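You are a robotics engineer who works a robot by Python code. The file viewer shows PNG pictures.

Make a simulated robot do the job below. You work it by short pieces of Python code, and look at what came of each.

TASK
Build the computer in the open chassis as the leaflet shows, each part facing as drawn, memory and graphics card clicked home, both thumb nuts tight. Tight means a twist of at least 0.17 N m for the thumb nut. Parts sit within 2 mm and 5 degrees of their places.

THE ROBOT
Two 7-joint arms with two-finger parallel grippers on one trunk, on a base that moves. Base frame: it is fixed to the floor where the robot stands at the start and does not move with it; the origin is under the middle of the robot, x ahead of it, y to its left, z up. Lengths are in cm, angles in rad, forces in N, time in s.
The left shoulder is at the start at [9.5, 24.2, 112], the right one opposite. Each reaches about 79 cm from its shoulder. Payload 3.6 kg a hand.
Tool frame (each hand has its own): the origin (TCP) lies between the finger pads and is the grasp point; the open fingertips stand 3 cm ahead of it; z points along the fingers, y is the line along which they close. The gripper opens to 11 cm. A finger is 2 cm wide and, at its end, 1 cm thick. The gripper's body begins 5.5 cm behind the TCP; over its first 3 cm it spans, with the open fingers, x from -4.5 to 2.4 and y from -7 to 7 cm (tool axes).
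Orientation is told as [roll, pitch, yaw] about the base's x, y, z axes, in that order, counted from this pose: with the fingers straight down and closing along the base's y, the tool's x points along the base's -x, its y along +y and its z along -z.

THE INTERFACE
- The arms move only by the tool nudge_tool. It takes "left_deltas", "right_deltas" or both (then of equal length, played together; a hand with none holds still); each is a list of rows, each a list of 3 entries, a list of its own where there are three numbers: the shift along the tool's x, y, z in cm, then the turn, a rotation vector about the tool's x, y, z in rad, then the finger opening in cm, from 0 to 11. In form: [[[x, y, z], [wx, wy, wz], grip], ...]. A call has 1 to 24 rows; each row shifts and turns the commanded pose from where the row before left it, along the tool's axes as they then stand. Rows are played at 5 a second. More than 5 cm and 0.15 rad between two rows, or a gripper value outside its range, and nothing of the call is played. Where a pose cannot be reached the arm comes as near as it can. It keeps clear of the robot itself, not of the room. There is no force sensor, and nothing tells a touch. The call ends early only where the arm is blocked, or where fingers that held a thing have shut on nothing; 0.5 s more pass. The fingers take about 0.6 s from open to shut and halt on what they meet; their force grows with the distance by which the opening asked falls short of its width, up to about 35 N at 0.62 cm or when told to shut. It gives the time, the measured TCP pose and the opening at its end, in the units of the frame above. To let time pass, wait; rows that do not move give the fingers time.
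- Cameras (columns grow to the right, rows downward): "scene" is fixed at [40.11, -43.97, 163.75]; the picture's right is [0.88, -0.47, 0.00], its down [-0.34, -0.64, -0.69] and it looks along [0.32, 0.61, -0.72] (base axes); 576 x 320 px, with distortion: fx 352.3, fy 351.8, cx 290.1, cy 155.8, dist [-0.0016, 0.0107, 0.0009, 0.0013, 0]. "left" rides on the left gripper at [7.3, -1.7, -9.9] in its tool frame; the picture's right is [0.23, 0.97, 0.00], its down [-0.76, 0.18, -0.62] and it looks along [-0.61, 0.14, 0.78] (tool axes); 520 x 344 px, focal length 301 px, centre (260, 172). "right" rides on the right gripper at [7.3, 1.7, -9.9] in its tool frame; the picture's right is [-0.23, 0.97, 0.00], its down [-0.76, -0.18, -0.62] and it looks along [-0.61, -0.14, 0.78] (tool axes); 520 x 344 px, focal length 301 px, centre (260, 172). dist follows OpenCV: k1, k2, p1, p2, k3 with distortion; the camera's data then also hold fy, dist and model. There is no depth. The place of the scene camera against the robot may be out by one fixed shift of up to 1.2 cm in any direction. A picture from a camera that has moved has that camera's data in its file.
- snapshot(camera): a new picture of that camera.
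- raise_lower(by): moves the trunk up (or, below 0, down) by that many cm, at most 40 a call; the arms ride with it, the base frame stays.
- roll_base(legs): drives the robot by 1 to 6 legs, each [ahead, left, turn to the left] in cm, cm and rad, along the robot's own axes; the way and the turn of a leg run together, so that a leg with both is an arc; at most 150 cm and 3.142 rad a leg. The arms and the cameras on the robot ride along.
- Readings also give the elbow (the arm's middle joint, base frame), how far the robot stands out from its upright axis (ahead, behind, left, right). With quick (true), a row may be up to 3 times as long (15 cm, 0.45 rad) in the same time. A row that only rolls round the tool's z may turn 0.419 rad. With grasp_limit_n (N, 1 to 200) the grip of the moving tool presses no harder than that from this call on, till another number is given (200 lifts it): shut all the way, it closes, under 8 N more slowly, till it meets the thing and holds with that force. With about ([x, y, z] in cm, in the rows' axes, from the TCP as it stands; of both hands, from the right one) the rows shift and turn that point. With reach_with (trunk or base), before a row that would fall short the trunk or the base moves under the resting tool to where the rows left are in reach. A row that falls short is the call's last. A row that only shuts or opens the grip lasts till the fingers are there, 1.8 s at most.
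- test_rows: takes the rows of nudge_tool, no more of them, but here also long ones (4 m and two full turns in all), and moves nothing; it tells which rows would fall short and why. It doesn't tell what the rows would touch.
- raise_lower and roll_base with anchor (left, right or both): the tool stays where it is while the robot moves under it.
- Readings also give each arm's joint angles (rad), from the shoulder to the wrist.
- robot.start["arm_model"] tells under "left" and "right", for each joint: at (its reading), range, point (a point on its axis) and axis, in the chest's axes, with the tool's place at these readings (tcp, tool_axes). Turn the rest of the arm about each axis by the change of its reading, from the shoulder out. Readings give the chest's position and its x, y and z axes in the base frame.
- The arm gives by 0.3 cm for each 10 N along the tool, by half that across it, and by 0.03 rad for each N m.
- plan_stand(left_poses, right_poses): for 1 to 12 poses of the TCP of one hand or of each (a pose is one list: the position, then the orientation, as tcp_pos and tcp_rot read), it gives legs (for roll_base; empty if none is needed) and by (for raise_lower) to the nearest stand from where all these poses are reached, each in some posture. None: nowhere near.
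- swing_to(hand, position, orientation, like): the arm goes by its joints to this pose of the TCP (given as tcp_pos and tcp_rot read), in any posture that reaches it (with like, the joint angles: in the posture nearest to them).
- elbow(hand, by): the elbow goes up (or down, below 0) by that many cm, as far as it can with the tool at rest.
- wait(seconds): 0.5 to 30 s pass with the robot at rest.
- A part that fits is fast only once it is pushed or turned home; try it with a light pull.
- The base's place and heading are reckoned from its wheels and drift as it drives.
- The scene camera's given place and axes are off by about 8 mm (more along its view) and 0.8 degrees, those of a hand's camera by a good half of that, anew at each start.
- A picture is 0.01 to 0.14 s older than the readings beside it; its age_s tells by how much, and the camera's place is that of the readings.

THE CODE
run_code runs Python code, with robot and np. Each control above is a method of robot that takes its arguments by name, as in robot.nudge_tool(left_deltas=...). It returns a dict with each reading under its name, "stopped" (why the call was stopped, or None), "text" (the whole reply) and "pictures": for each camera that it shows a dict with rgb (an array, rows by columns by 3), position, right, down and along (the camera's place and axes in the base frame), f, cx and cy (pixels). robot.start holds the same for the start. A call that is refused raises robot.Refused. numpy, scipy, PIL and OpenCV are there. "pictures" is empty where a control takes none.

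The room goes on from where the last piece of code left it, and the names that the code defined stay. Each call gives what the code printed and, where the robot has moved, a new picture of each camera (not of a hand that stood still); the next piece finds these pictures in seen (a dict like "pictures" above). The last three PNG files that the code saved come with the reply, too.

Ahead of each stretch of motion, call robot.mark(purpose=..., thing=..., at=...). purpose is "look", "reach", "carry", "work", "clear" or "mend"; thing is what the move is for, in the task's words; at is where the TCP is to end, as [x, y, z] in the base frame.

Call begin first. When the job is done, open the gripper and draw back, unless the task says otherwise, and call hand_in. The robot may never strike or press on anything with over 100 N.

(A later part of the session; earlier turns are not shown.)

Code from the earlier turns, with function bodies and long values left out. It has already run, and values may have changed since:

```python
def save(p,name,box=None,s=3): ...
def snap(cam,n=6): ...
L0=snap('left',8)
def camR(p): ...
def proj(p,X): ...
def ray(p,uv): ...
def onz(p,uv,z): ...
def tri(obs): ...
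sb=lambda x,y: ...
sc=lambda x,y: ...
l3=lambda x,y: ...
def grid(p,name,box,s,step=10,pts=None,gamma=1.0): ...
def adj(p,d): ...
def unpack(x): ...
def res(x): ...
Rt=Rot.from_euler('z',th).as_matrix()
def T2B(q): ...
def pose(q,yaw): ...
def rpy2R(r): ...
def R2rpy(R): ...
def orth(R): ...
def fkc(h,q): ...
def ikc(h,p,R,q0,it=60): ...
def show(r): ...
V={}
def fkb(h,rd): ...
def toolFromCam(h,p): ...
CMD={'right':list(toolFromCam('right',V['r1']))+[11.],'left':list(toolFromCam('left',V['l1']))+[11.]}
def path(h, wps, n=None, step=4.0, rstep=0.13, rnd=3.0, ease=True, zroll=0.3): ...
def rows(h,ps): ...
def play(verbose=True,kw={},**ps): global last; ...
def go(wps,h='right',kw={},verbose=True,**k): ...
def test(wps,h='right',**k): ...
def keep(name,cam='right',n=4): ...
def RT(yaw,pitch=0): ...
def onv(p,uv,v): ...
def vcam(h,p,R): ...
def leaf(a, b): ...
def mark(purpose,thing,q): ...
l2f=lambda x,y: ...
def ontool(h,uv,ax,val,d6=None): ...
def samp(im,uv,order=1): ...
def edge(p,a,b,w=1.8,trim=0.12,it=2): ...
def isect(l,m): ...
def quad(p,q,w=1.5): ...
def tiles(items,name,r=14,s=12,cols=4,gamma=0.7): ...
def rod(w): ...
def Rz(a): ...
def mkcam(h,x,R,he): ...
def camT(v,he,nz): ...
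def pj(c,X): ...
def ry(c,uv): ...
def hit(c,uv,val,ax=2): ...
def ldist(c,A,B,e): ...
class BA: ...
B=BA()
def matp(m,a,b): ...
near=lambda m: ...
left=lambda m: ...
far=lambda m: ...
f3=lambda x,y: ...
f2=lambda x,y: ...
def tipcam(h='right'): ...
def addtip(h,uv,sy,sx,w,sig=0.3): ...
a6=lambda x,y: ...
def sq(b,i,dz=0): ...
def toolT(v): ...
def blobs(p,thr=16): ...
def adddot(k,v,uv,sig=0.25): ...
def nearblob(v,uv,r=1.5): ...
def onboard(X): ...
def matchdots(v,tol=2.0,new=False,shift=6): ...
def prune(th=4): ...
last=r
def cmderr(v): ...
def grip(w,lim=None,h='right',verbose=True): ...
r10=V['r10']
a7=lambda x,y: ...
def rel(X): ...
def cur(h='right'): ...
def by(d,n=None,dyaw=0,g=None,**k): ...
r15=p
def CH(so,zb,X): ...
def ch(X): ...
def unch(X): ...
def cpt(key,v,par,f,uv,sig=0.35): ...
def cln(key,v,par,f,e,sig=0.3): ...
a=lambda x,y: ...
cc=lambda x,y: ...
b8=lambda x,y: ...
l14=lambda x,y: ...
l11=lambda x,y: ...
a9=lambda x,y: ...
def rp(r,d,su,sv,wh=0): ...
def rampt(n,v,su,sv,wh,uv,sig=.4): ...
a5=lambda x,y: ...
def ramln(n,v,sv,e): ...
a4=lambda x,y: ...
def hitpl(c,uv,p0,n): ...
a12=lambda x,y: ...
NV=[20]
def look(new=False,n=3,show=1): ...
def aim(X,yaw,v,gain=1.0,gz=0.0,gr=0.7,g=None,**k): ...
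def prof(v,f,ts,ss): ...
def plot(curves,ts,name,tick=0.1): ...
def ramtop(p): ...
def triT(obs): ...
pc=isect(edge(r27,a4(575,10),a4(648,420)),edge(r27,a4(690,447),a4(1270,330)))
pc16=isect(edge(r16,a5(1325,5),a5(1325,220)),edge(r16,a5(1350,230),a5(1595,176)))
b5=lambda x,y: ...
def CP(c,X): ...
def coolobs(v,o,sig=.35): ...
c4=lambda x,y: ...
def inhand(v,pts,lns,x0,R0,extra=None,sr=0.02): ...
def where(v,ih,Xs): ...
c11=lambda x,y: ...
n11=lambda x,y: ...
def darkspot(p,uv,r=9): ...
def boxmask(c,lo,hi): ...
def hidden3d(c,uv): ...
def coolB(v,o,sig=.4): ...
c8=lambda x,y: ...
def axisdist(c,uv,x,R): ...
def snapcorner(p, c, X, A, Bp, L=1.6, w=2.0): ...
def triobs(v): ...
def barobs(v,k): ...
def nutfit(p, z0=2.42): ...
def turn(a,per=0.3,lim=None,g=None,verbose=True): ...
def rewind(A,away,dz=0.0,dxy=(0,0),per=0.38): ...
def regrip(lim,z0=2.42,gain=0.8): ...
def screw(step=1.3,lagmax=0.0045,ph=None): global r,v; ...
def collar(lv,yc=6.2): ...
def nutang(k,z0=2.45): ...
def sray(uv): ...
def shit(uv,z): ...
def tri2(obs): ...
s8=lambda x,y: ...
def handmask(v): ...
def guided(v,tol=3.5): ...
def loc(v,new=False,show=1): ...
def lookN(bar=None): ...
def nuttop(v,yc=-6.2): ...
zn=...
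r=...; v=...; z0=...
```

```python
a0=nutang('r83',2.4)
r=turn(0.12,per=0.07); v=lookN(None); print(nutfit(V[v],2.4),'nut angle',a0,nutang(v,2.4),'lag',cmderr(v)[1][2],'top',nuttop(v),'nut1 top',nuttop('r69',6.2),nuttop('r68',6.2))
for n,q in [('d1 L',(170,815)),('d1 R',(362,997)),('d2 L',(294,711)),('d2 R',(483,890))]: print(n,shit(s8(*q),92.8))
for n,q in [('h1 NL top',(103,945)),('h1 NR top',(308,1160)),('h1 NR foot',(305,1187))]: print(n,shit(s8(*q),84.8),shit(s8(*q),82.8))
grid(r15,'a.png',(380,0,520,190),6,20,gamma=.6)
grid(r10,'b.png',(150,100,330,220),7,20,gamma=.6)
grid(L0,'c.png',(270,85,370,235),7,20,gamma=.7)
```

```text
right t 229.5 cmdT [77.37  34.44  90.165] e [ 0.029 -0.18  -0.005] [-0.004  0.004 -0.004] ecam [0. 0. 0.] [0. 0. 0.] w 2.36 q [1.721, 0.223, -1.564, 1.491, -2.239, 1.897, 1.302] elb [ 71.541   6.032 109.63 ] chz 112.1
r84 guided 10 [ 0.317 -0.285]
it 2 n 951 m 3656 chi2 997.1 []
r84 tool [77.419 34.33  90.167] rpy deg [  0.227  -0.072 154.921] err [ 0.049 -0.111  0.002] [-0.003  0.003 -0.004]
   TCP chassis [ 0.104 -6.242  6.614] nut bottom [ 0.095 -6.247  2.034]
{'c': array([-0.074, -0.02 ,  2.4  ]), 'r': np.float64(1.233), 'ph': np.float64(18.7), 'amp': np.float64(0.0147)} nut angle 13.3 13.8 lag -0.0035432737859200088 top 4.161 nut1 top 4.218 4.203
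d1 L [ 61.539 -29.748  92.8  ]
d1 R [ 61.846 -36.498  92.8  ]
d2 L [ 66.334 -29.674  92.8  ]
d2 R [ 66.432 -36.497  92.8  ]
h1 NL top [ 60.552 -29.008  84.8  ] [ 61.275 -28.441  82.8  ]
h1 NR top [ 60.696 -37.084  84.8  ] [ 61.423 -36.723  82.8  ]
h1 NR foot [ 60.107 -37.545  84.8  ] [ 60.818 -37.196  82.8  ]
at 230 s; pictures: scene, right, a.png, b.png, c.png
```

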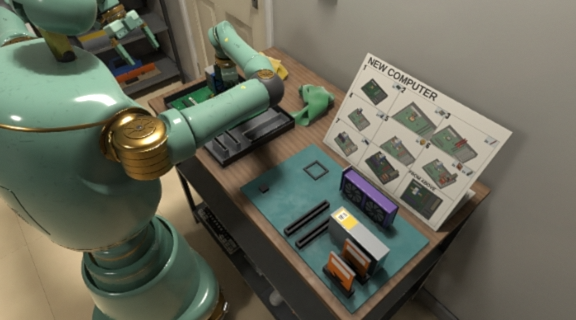

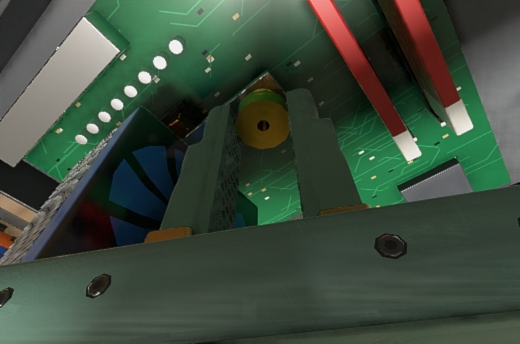

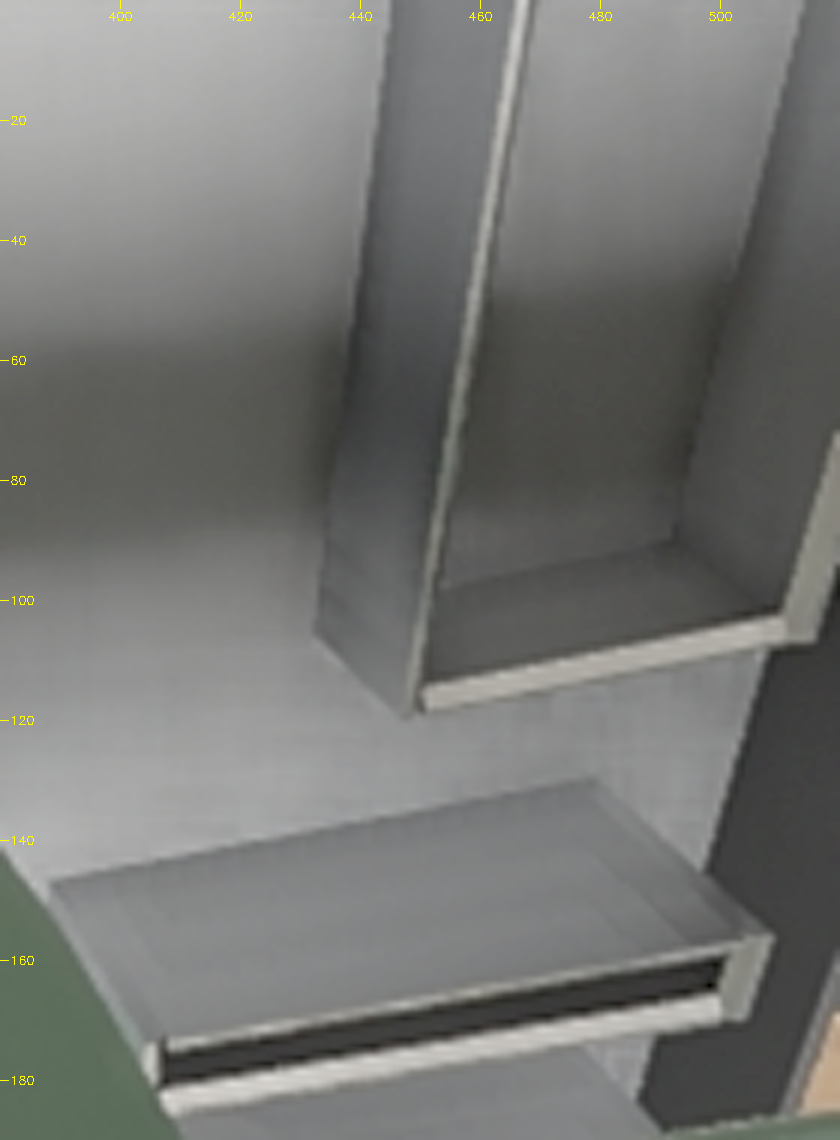

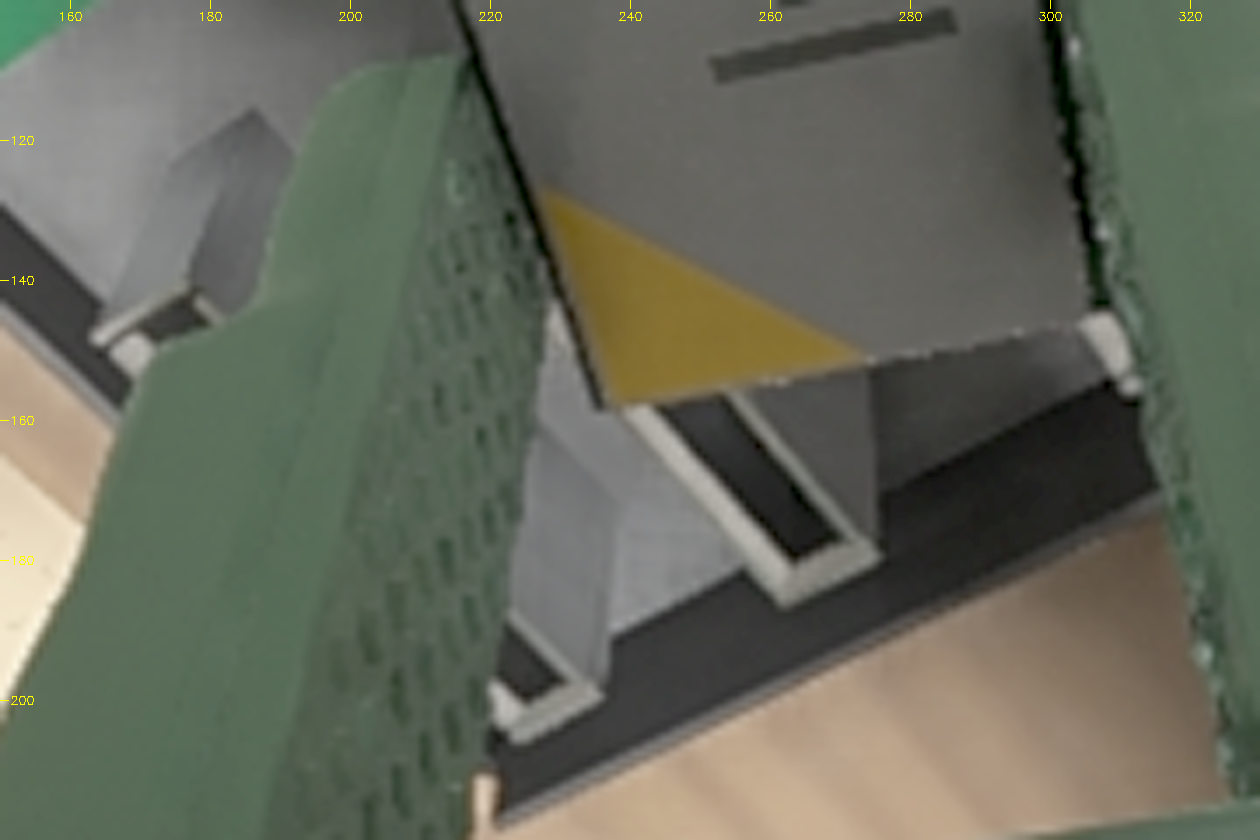

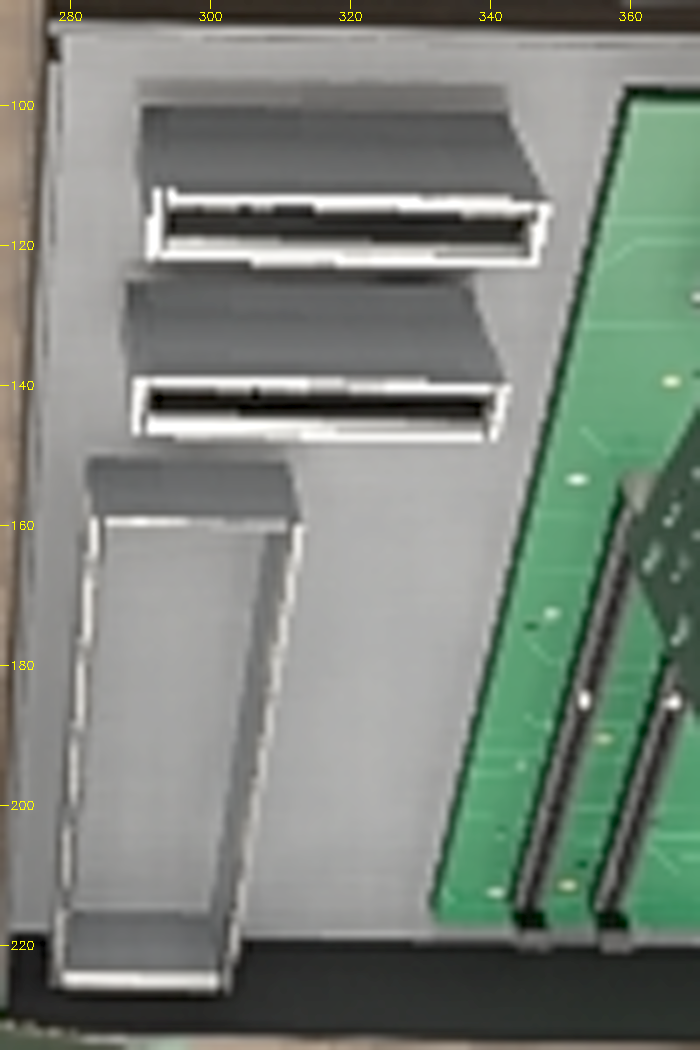

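```python
B.par('dbay',[-10,-14.5,-21.5,.75,3.9,3.3,-.6],1.5); B.par('pbay',[1.5,-23,7.9,2.5,1.8],1.5)
g6=lambda x,y:(380+x/6,y/6); g7=lambda x,y:(150+x/7,100+y/7)
def dobs(v,k,su,sv,top,uv,sig=.5): cpt('db%d%d%d%d'%(k,su,sv,top),v,'dbay',lambda m:[m[k]+su*m[3],m[2]+sv*m[4],m[5] if top else m[6]],uv,sig)
def pobs(v,su,sv,uv,sig=.5): cpt('pb%d%d'%(su,sv),v,'pbay',lambda m:[m[0]+su*m[2],m[1]+sv*m[3],m[4]],uv,sig)
for a in [('r15',0,1,-1,1,g6(776,934)),('r15',0,-1,-1,1,g6(748,1018)),('r15',0,1,1,0,g6(47,882)),('r15',0,1,-1,0,g6(595,775)),('r10',0,1,-1,1,g7(883,558)),('r10',0,-1,-1,1,g7(783,611)),('r10',1,1,-1,1,g7(606,697)),('r10',1,-1,-1,1,g7(516,745)),('r10',1,-1,1,1,g7(88,339)),('r10',1,1,1,1,g7(189,281)),('r10',1,1,1,0,g7(252,107)),('r11',0,-1,1,1,l3(1302,523)),('r11',0,1,1,1,l3(1315,480))]: dobs(*a)
for a in [('r15',-1,1,g6(405,719)),('r15',-1,-1,g6(815,641)),('r10',1,-1,l3(1552,152)),('r1',1,-1,(290.6,137.2)),('r1',1,1,(330.8,135.6)),('r11',-1,1,l3(1474,328))]: pobs(*a)
B.solve();B.pr('dbay','pbay')
db=B.P['dbay'];pb=B.P['pbay'];print(ch([[db[0],db[2],db[5]],[db[1],db[2],db[5]],[pb[0],pb[1],pb[4]]]))
c0_=cur()
w=[(T2B(c0_+[0,-.5,11]),None,2.9),(T2B((70,0,102)),RT(-160),4),(T2B((66,-24,102)),RT(-100),6),(T2B((66.4,-33.1,99)),RT(-90),2),(T2B((66.4,-33.1,93.8)),None,2)]
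def testw(w):
    ps=[(a[0],a[1],a[2] if len(a)>2 else 0) for a in w]; R_=CMD['right'][1]; o=[]
    for p_,Q,g in ps: R_=R_ if Q is None else Q; o.append((p_,R_,g))
    print(robot.test_rows(right_deltas=rows('right',o))['text'])
testw(w+[(T2B((66.4,-33.1,104)),None),(T2B((70,-5,104)),None),(T2B(ch([db[0],db[2],18])),None),(T2B(ch([db[0],db[2],10])),None)])
testw(w[:3]+[(T2B((61.7,-33.1,99)),RT(-90)),(T2B((61.7,-33.1,93.8)),None),(T2B((61.7,-33.1,100)),None),(T2B((68,-5,102)),None),(T2B(ch([db[1],db[2],18])),None),(T2B(ch([db[1],db[2],10])),None)])
```

```text
it 7 n 963 m 3706 chi2 1019.2 [('ram1_l-1@r17', 3.9), ('ram2_-111@r17', 3.8), ('ram2_l1@r27', 3.7), ('d52@r23', 3.5), ('d41@r31', 3.5), ('d96@r30', 3.4)]
dbay [-10.562 -14.815 -21.547   0.718   3.851   3.13   -0.858] +- [0.063 0.066 0.052 0.015 0.018 0.076 0.097]
pbay [  1.38  -23.482   7.83    2.382   1.737] +- [0.036 0.04  0.038 0.018 0.06 ]
[[66.919 18.911 86.683]
 [62.666 18.865 86.683]
 [78.881 17.105 85.29 ]]
every row is in reach
every row is in reach
at 230 s; pictures: scene
```

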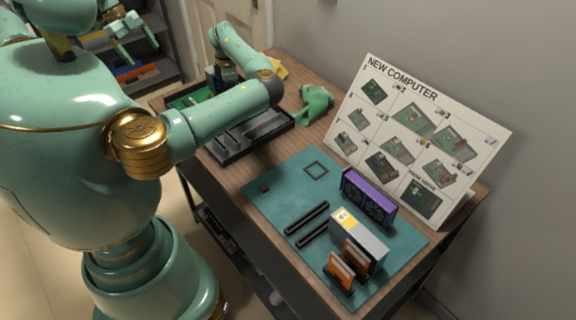

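```python
mark('clear','thumb nut 2',cur()+[0,-.8,11])
r=play(verbose=False,right=[(T2B(cur()+[0,-.06,0]),CMD['right'][1],2.72)]); c0_=cur(); print(r['right_gripper_width'])
w=[(T2B(c0_+[0,-.05,1.2]),None,2.72),(T2B(c0_+[0,-1.2,9]),None,2.72),(T2B((72,5,102)),RT(-175),4),(T2B((67,-29,103)),RT(-130),7)]
if r['right_gripper_width']>2.58:
    mark('reach','drive 1',(66.4,-33.1,93.8))
    r=go(w,rnd=1.2); v='r%d'%NV[0]; NV[0]+=1; p=keep(v); print(v); grid(p,'a.png',(100,0,420,230),5,20,gamma=0.7)
```

```text
2.72
right t 234.8 cmdT [ 67. -29. 103.] e [-0.503  0.126  0.11 ] [ 0.001  0.    -0.006] ecam [0. 0. 0.] [0. 0. 0.] w 6.81 q [1.698, 1.913, -1.182, 1.744, -2.379, 2.381, -1.709] elb [ 38.947 -27.654 113.66 ] chz 112.06
r85
at 235 s; pictures: scene, right, a.png
```

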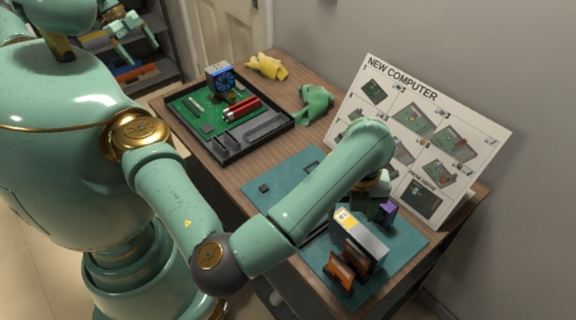

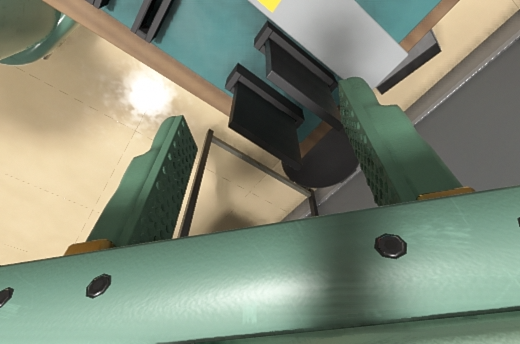

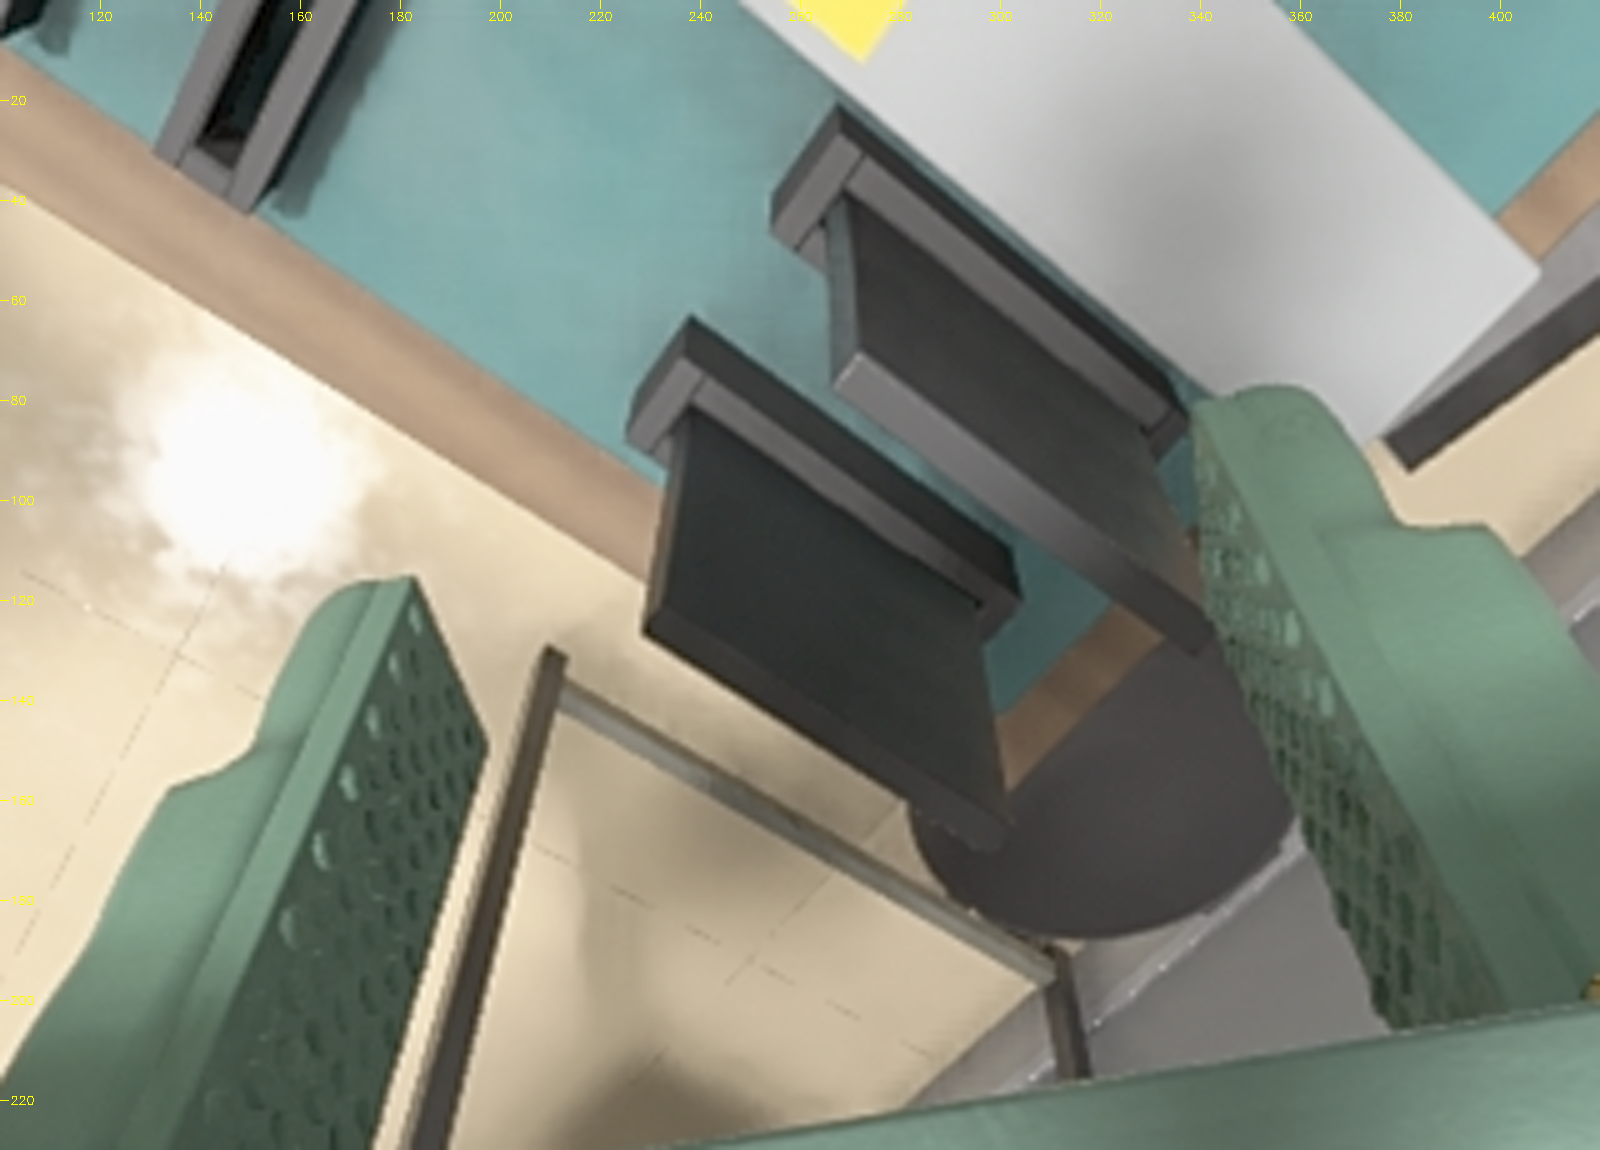

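```python
r85=V['r85']; c=B.cam('r85')
for n,q in [('d2',(833,386)),('d2',(860,351)),('d2',(1196,660)),('d1',(641,633)),('d1',(667,602)),('d1',(988,853)),('psu far right',(1543,272))]: print(n,hit(c,b5(*q),92.78 if n[0]=='d' else 90.78))
for n,q in [('h2',(770,225)),('h2',(840,135)),('h2',(1190,420)),('h1',(626,440)),('h1',(686,355)),('h1',(1022,597))]: print(n,hit(c,b5(*q),84.78))
def resync(v,gr=1.0):
    e,er=cmderr(v); CMD['right'][0]=CMD['right'][0]+Rt@e; CMD['right'][1]=rod(Rt@(er*gr))@CMD['right'][1]; print('resync',e,er)
resync('r85',np.array([0,0,1.]))
r=go([(T2B((66.4,-33.2,98.5)),RT(-90),3.0)],step=2); v='r%d'%NV[0]; NV[0]+=1; p=keep(v); print(v); grid(p,'a.png',(100,0,420,230),5,20,gamma=0.6)
```

```text
d2 [ 65.972 -29.614  92.78 ]
d2 [ 66.558 -29.614  92.78 ]
d2 [ 65.877 -36.553  92.78 ]
d1 [ 61.275 -29.593  92.78 ]
d1 [ 61.941 -29.618  92.78 ]
d1 [ 61.207 -36.47   92.78 ]
psu far right [ 72.597 -37.084  90.78 ]
h2 [ 65.236 -28.903  84.78 ]
h2 [ 67.129 -29.003  84.78 ]
h2 [ 67.117 -37.39   84.78 ]
h1 [ 60.382 -28.991  84.78 ]
h1 [ 62.439 -29.     84.78 ]
h1 [ 62.386 -37.349  84.78 ]
resync [-0.453  0.135  0.087] [ 0.002 -0.    -0.006]
right t 236.7 cmdT [ 66.4 -33.2  98.5] e [ 0.078 -0.078  0.02 ] [ 0.002  0.004 -0.003] ecam [0. 0. 0.] [0. 0. 0.] w 3.05 q [1.585, 1.944, -1.274, 1.618, -2.192, 2.07, -2.375] elb [ 38.395 -27.205 114.43 ] chz 112.07
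r86
at 237 s; pictures: scene, right, a.png
```

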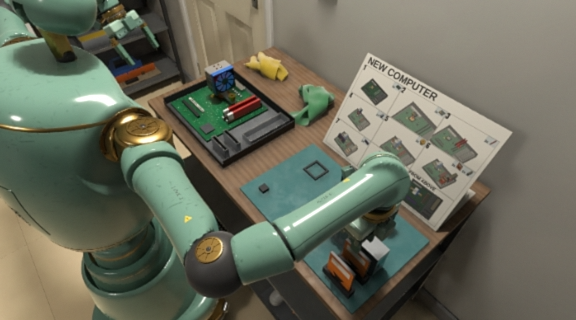

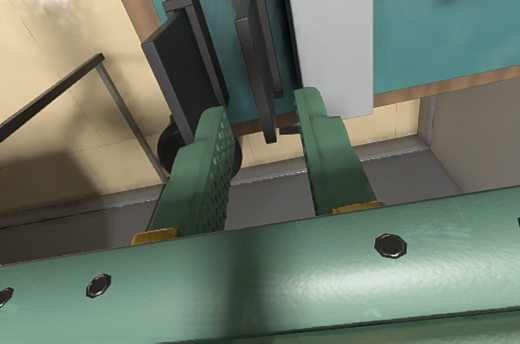

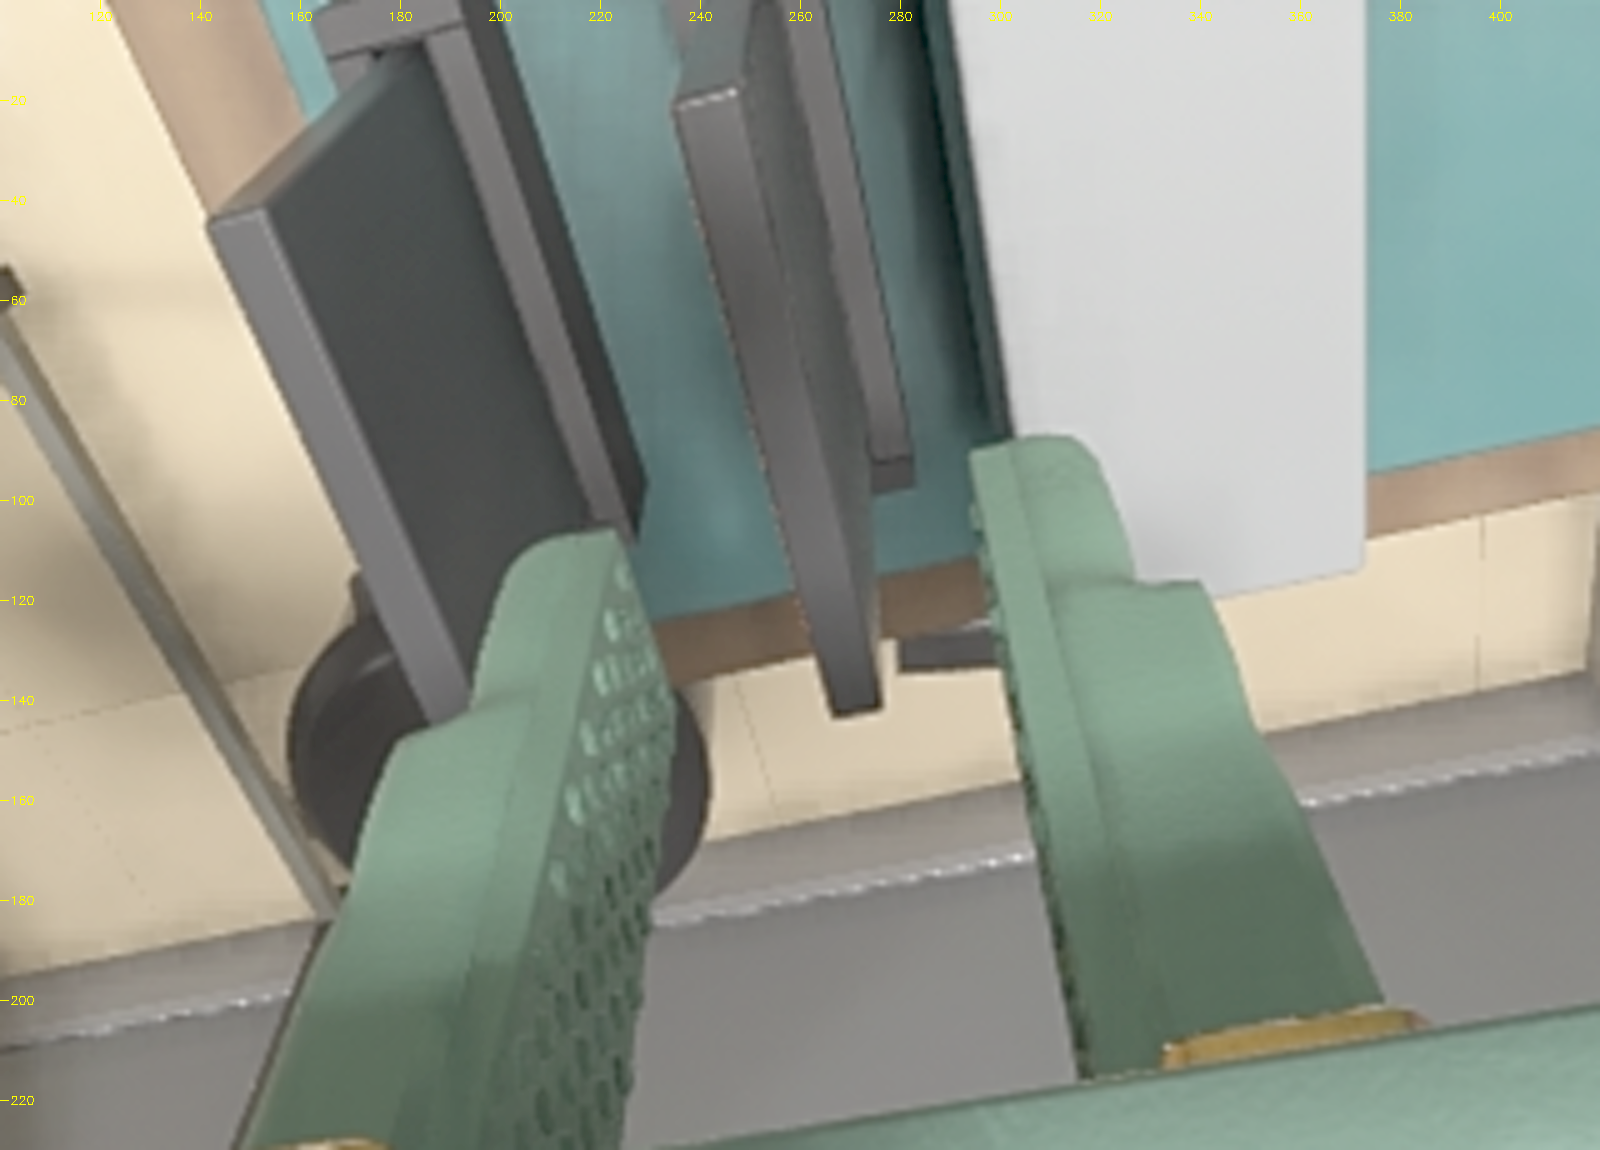

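```python
B.par('dr2',[66.25,-33.1,92.78,0,.7,7.0],[1,1,.3,.1,.05,.1]);B.par('dr1',[61.6,-33.1,92.78,0,.7,7.0],[1,1,.3,.1,.05,.1]);B.par('psu',[70.7,-29.6,90.78,0,4,15],[1,1,.5,.1,.3,.5])
B.con('drsame',['dr1','dr2'],lambda a,b:(a-b)[[2,4,5]]/.01)
def sqobs(n,v,i,uv,sig=.5): B.fpt('%s_c%d'%(n,i),v,[n],lambda b:sq(b,i),uv,sig)
def sqln(n,v,i,e,sig=.6): B.ln('%s_l%d'%(n,i),v,[n],lambda b:(sq(b,i),sq(b,(i+1)%4)),e,sig)
r86=V['r86']
for a in [('dr2','r85',0,(833,386)),('dr2','r85',1,(861,350)),('dr2','r85',3,(1196,660)),('dr1','r85',0,(641,633)),('dr1','r85',1,(667,602)),('dr1','r85',3,(988,853)),('psu','r85',2,(1545,272)),('dr2','r86',0,(672,106)),('dr2','r86',1,(739,89)),('dr2','r86',2,(884,710)),('dr2','r86',3,(833,720)),('dr1','r86',0,(205,224)),('dr1','r86',1,(266,207)),('psu','r86',2,(1366,569))]: sqobs(*a[:3],b5(*a[3]))
sqobs('psu','r16',0,pc16,1.5);sqobs('psu','r27',0,pc,1.5);sqobs('psu','r70',0,l3(354,481));sqobs('psu','r4',0,l3(845,594));sqobs('psu','r4',1,l3(973,572));sqobs('psu','r35',0,(360+860/6,905/6),.7)
sqln('psu','r85',3,edge(r85,b5(738,0),b5(1212,392)));sqln('psu','r86',3,edge(r86,b5(950,0),b5(1015,435)));sqln('psu','r86',1,edge(r86,b5(1367,0),b5(1366,560)))
B.ln('matN','r85',['mat'],lambda m:(matp(m,0,.4),matp(m,0,.9)),edge(r85,b5(0,45),b5(660,490)))
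B.solve();B.pr('dr2','dr1','psu');e,er=cmderr('r86');print(e,er)
q=B.P['dr2']; Rg=Rt@rod(-er*.6)@rpy2R([0,0,-np.pi/2+q[3]])
r=go([(T2B(q[:3]+[0,0,3.6]-e*.5),Rg,1.9),(T2B(q[:3]+[0,0,1.1]-e*.5),Rg,1.8)],step=1.6,rnd=.5)
v='r%d'%NV[0]; NV[0]+=1; p=keep(v,n=2); grid(p,'a.png',(170,0,370,230),4,20,gamma=0.6,pts=pj(B.cam(v),[sq(q,i) for i in range(4)]))
```

```text
it 7 n 993 m 3787 chi2 1057.8 [('psu_c0@r4', 4.4), ('ram1_l-1@r17', 3.9), ('ram2_l1@r27', 3.8), ('ram2_-111@r17', 3.8), ('d52@r23', 3.5), ('d41@r31', 3.5)]
dr2 [ 66.208 -33.196  92.557  -0.005   0.655   6.973] +- [0.037 0.059 0.112 0.004 0.017 0.047]
dr1 [ 61.464 -33.161  92.556  -0.01    0.657   6.972] +- [0.065 0.06  0.112 0.007 0.018 0.048]
psu [ 70.647 -29.654  90.803  -0.003   4.022  14.915] +- [0.025 0.042 0.063 0.003 0.028 0.061]
[ 0.038 -0.143  0.   ] [ 0.001  0.004 -0.003]
right t 238.0 cmdT [ 66.189 -33.125  93.656] e [ 0.262 -0.24  -0.076] [-0.003  0.     0.003] ecam [0. 0. 0.] [0. 0. 0.] w 1.84 q [1.672, 1.951, -1.48, 1.644, -2.136, 1.885, -2.274] elb [ 37.843 -27.409 113.03 ] chz 112.06
at 238 s; pictures: scene, right, a.png
```

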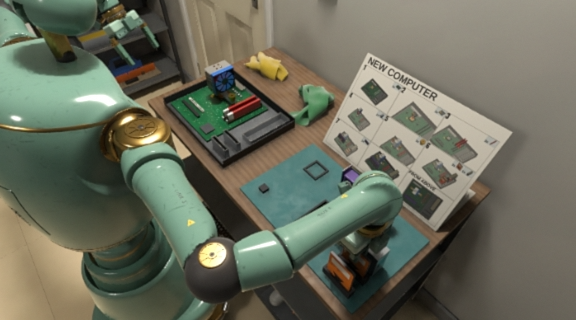

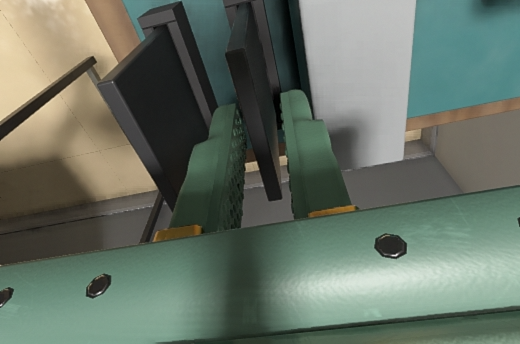

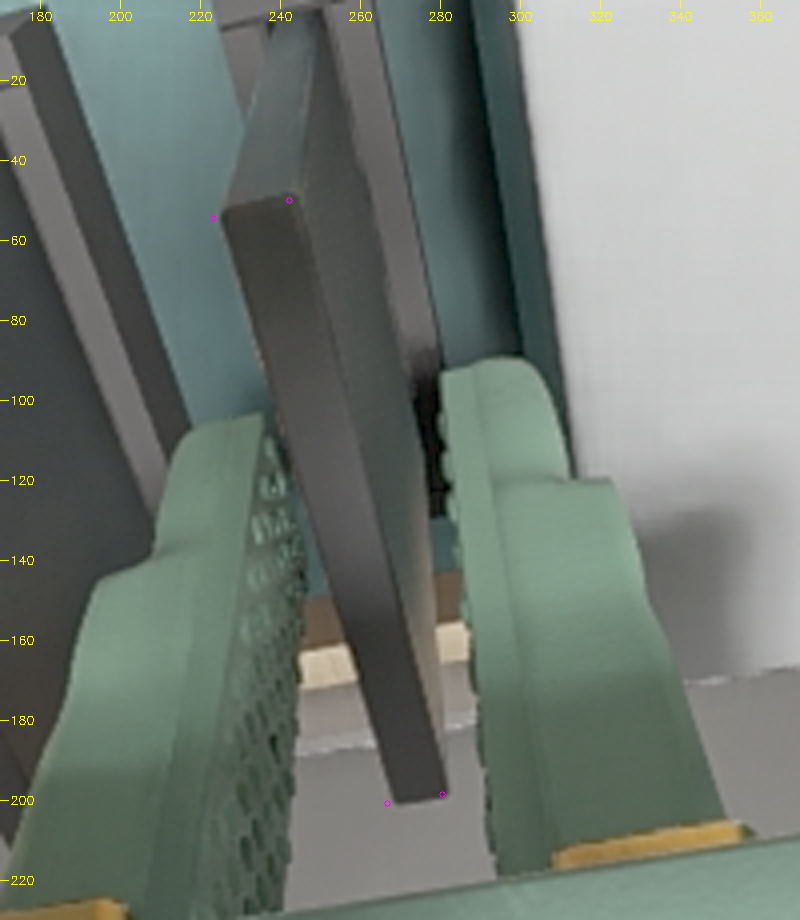

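```python
d4=lambda x,y:(170+x/4,y/4)
for i,q_ in enumerate([(219,211),(301,191),(451,797),(393,807)]): sqobs('dr2',v,i,d4(*q_))
sqobs('dr1',v,0,(96,84.5),.8);sqobs('psu',v,2,(403,160.5),.8);sqln('psu',v,3,edge(V[v],d4(520,0),d4(578,470)))
B.solve(show=2);B.pr('dr2','dr1');x,R=B.tool(v);q=B.P['dr2'];print(R.T@(q[:3]-x))
dd=(q[:3]-x)*[.65,.65,0]; R_=CMD['right'][1]; q_=T2B(cur()+dd)
r=play(kw={'grasp_limit_n':200},right=[(q_,R_,1.8),(q_,R_,0)]); c0_=cur()
db=B.P['dbay']; tA=ch([db[0],db[2],0]); CYd=np.degrees(B.P['sock'][3])
if 0.4<r['right_gripper_width']<0.8:
    mark('carry','drive 1',(tA[0],tA[1],93.6))
    w=[(T2B(c0_+[0,0,4.5]),None),(T2B((66,-18,100)),None),(T2B((68,0,100.5)),None),(T2B((tA[0],tA[1]-1,100.5)),RT(-90+CYd)),(T2B((tA[0]-.1,tA[1],98.8)),RT(-90+CYd))]
    r=go(w,rnd=1.5); v='r%d'%NV[0]; NV[0]+=1; p=keep(v); print(v)
    grid(p,'a.png',(100,0,420,230),5,20,gamma=0.6,pts=pj(B.cam(v),ch([[db[k]+su*db[3],db[2]+sv*db[4],db[5]] for k in(0,1) for su in(1,-1) for sv in(1,-1)])))
    l=keep('l19','left'); loc('l19'); grid(l,'b.png',(105,140,195,245),10,10,gamma=0.6)
```

```text
it 6 n 999 m 3807 chi2 1071.0 [('psu_c0@r4', 4.6), ('ram1_l-1@r17', 3.9)]
dr2 [ 66.257 -33.129  92.685  -0.006   0.67    6.946] +- [0.029 0.05  0.087 0.002 0.013 0.043]
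dr1 [ 61.543 -33.11   92.685  -0.009   0.67    6.945] +- [0.055 0.051 0.088 0.007 0.015 0.044]
[ 0.263 -0.122  0.81 ]
right t 238.7 cmdT [ 66.11  -32.956  93.656] e [-0.11  -0.164  0.034] [-0.003  0.     0.003] ecam [0. 0. 0.] [0. 0. 0.] w 0.6 q [1.672, 1.96, -1.477, 1.66, -2.136, 1.887, -2.269] elb [ 37.939 -27.694 113.08 ] chz 112.06
right t 242.3 cmdT [66.818 18.909 98.8  ] e [ 0.    -0.129  0.04 ] [-0.006  0.001  0.002] ecam [0. 0. 0.] [0. 0. 0.] w 0.6 q [1.742, 0.719, -1.288, 2.26, -2.236, 2.243, -0.632] elb [ 68.912  -9.088 111.31 ] chz 112.05
r88
l19 blobs 45 matched 41 shift [-0.242  0.63 ]
it 1 n 1011 m 3901 chi2 1087.2 [('psu_c0@r4', 4.6)]
l19 tool [59.98  61.07  99.865] rpy deg [  0.218 -27.77  -64.177] err [-0.02   0.07  -0.135] [ 0.005 -0.001 -0.001]
at 242 s; pictures: scene, right, a.png, b.png
```

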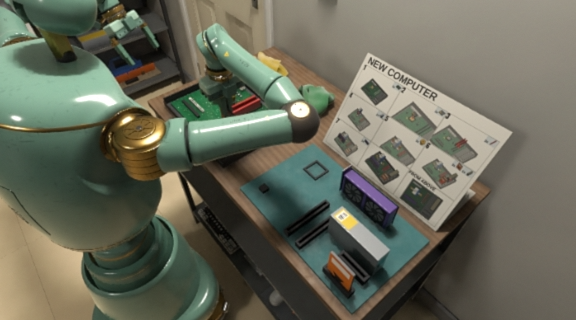

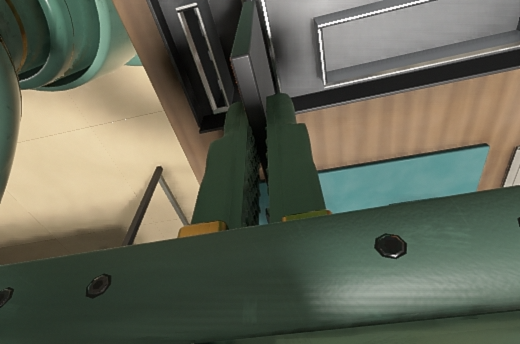

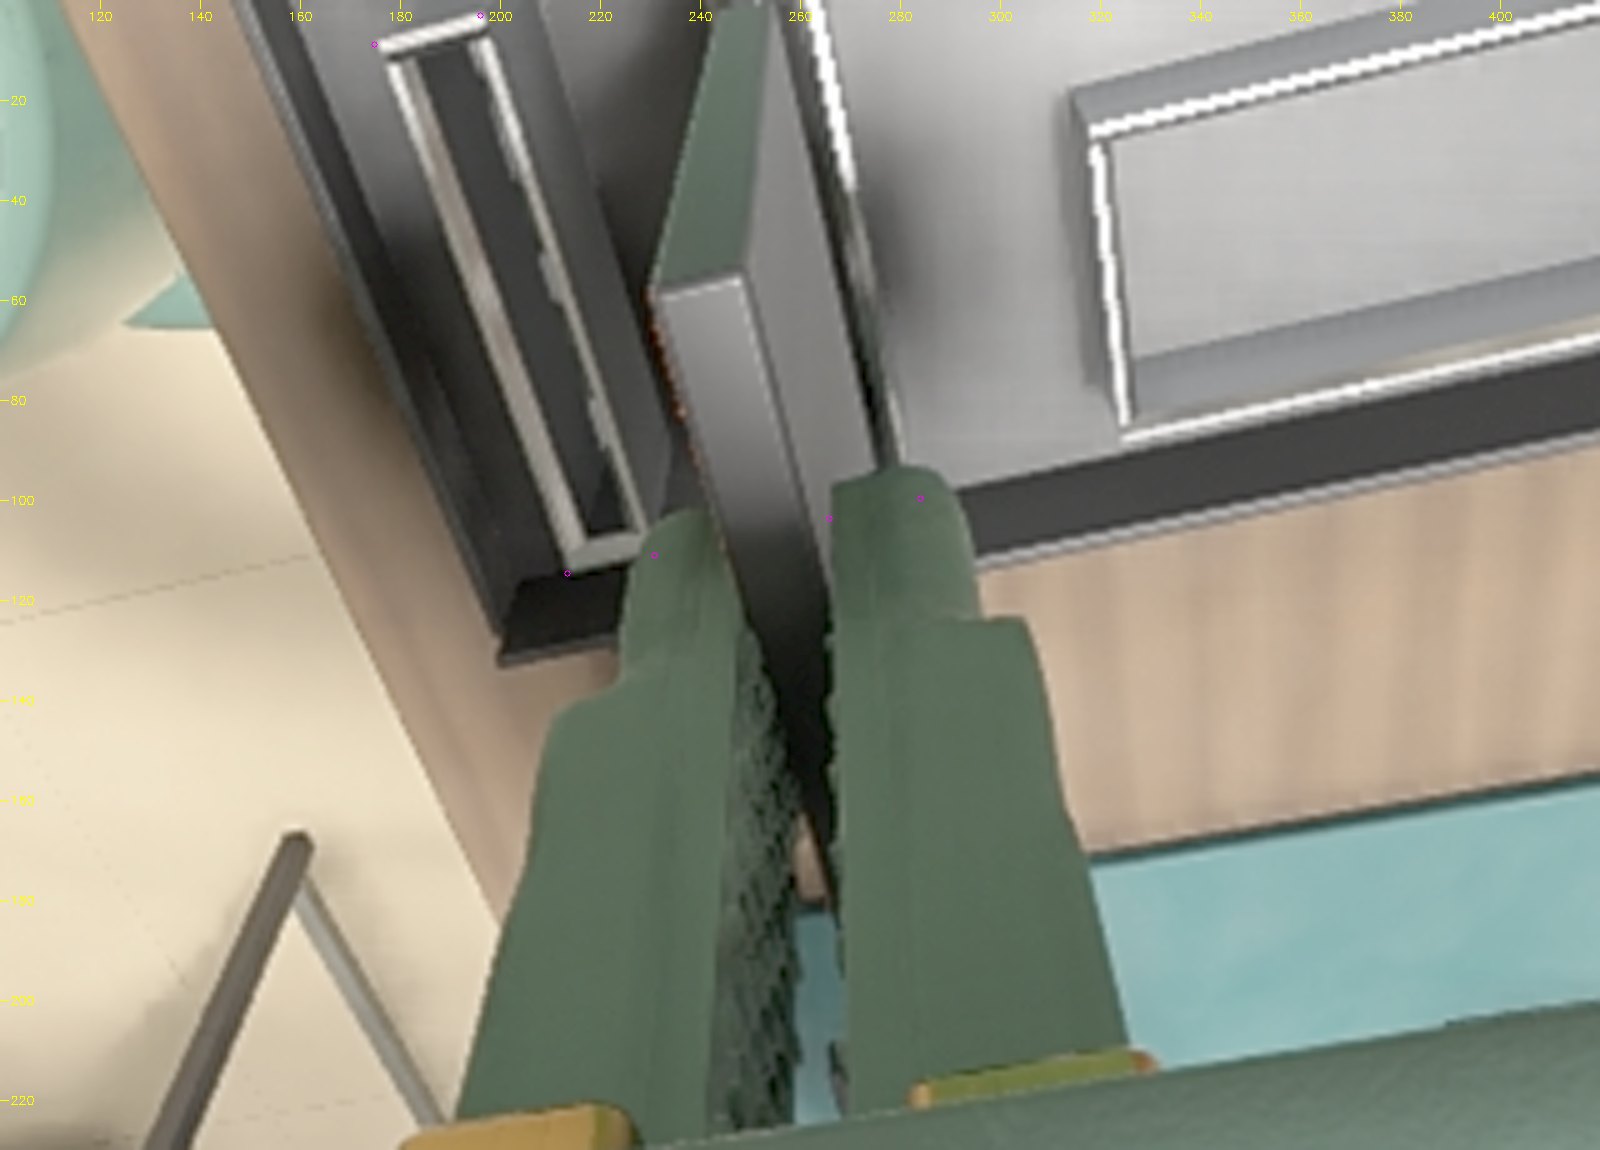

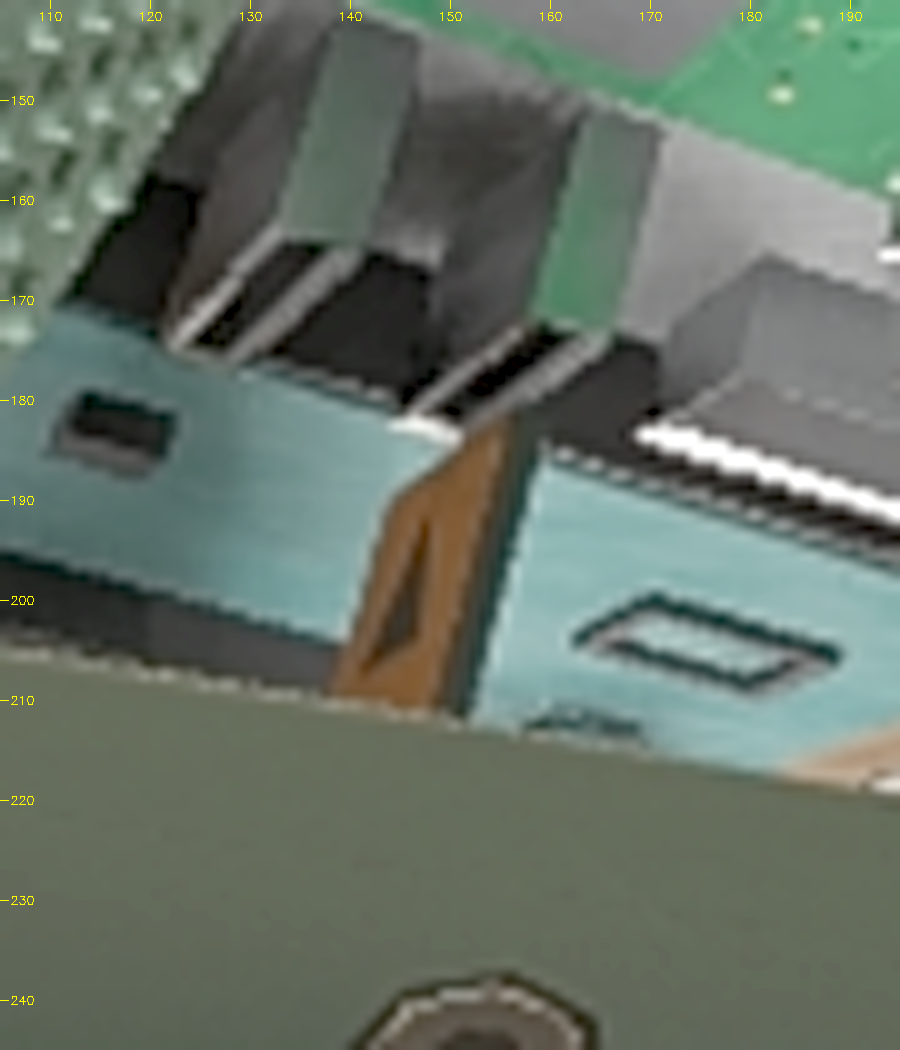

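```python
l10=lambda x,y:(105+x/10,140+y/10); p=V['r88']
for a in [('r88',1,-1,1,1,b5(378,48)),('r88',1,1,1,1,b5(486,18)),('r88',1,-1,-1,1,b5(569,577)),('l19',1,-1,1,1,l10(281,225)),('l19',1,1,1,1,l10(365,250)),('l19',0,-1,1,1,l10(528,318)),('l19',0,1,1,1,l10(615,338))]: dobs(*a)
pobs('r88',-1,1,b5(1088,125));pobs('r88',-1,-1,b5(1120,447))
cln('dbl','r88','dbay',lambda m:[[m[0]+m[3],m[2]+3,m[5]],[m[0]+m[3],m[2]-3,m[5]]],np.array([b5(817,0),b5(909,465)]),.6)
cln('pbl','r88','pbay',lambda m:[[m[0]-7,m[1]-m[3],m[4]],[m[0],m[1]-m[3],m[4]]],edge(p,b5(1130,445),b5(1598,349),1.),.6)
B.solve();B.pr('dbay','pbay');db=B.P['dbay']
# drive frame = tool axes, origin top centre
pts=[([3.48,-.335,0],b5(652,291),.6),([3.48,.335,0],b5(746,268),.6)]
lns=[([[3.48,-.335,0],[3.48,-.335,9]],edge(p,b5(655,275),b5(712,0),1.2),.5),([[3.48,.335,0],[3.48,.335,9]],edge(p,b5(746,260),b5(773,5),1.2),.5),([[3.48,.335,9.95],[-2,.335,9.95]],edge(p,b5(775,10),b5(876,465),1.2),.5),([[3.48,.335,0],[0,.335,0]],edge(p,b5(747,280),b5(805,500),1.2),.6)]
ihd=inhand('r88',pts,lns,np.array([0,0,.95]),np.eye(3),[('l19',[3.48,-.335,9.95],l10(508,413),.6),('l19',[-3.48,-.335,9.95],l10(391,497),.6)],sr=.01)
print(where('r88',ihd,[[3.5,0,9.95],[-3.5,0,9.95],[0,0,9.95],[0,0,0]]),cmderr('r88'))
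```

```text
it 7 n 1011 m 3923 chi2 1113.8 [('psu_c0@r4', 4.6), ('ram1_l-1@r17', 3.9), ('ram2_l1@r27', 3.8), ('ram2_-111@r17', 3.8), ('d52@r23', 3.5), ('d41@r31', 3.5)]
dbay [-10.59  -14.786 -21.564   0.717   3.854   3.103  -0.881] +- [0.035 0.036 0.028 0.011 0.013 0.033 0.055]
pbay [  1.365 -23.519   7.891   2.396   1.655] +- [0.034 0.03  0.027 0.015 0.046]
in hand [ 0.042 -0.012  0.831 -0.003  0.005 -0.001] res [-1.4  0.6 -0.3  0.5  0.2 -0.6  0.9  0.1 -0.3 -0.7  2.2  1.2 -0.3  0.5 -0.1  0.3 -0.1 -0.8  1.7 -1.3 -0.   0.5]
[[-10.675 -18.091   4.548]
 [-10.66  -25.091   4.538]
 [-10.667 -21.591   4.543]
 [-10.686 -21.605  14.493]] (array([-0.004, -0.101,  0.083]), array([-0.003,  0.001,  0.002]))
at 242 s; pictures: none, as the robot has not moved
```

```python
import inspect
print(cur(), NV)
print(last['text'] if isinstance(last,dict) else last)
```

```text
[66.818 18.909 98.8  ] [89]
time: 242.3
left_tcp_pos: [46.59, 71.77, 99.89]
left_tcp_rot: [0.004, -0.486, -0.919]
left_gripper_width: 11.0
left_joint angles: [1.646, 1.452, -1.236, 2.239, 2.386, -1.566, -0.08]
left_elbow: [13.74, 87.11, 111.85]
right_tcp_pos: [61.73, 31.73, 98.84]
right_tcp_rot: [-0.001, -0.006, -1.357]
right_gripper_width: 0.6
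right_joint angles: [1.742, 0.719, -1.288, 2.26, -2.236, 2.243, -0.632]
right_elbow: [69.34, 4.84, 111.31]
right joints allow a turn about the tool's z of: [4.014, -2.443]
trunk travel left (down, up): [-23.4, 52.9]
robot x, y, heading: [20.4, 29.74, 0.404]
stands out: [47.4, 31.0, 61.6, 49.5]
chest position: [27.58, 33.13, 112.05]
chest axes: [[0.898, 0.3847, -0.2138], [-0.3938, 0.9192, 0.0], [0.1965, 0.0842, 0.9769]]
at 242 s; pictures: none, as the robot has not moved
```

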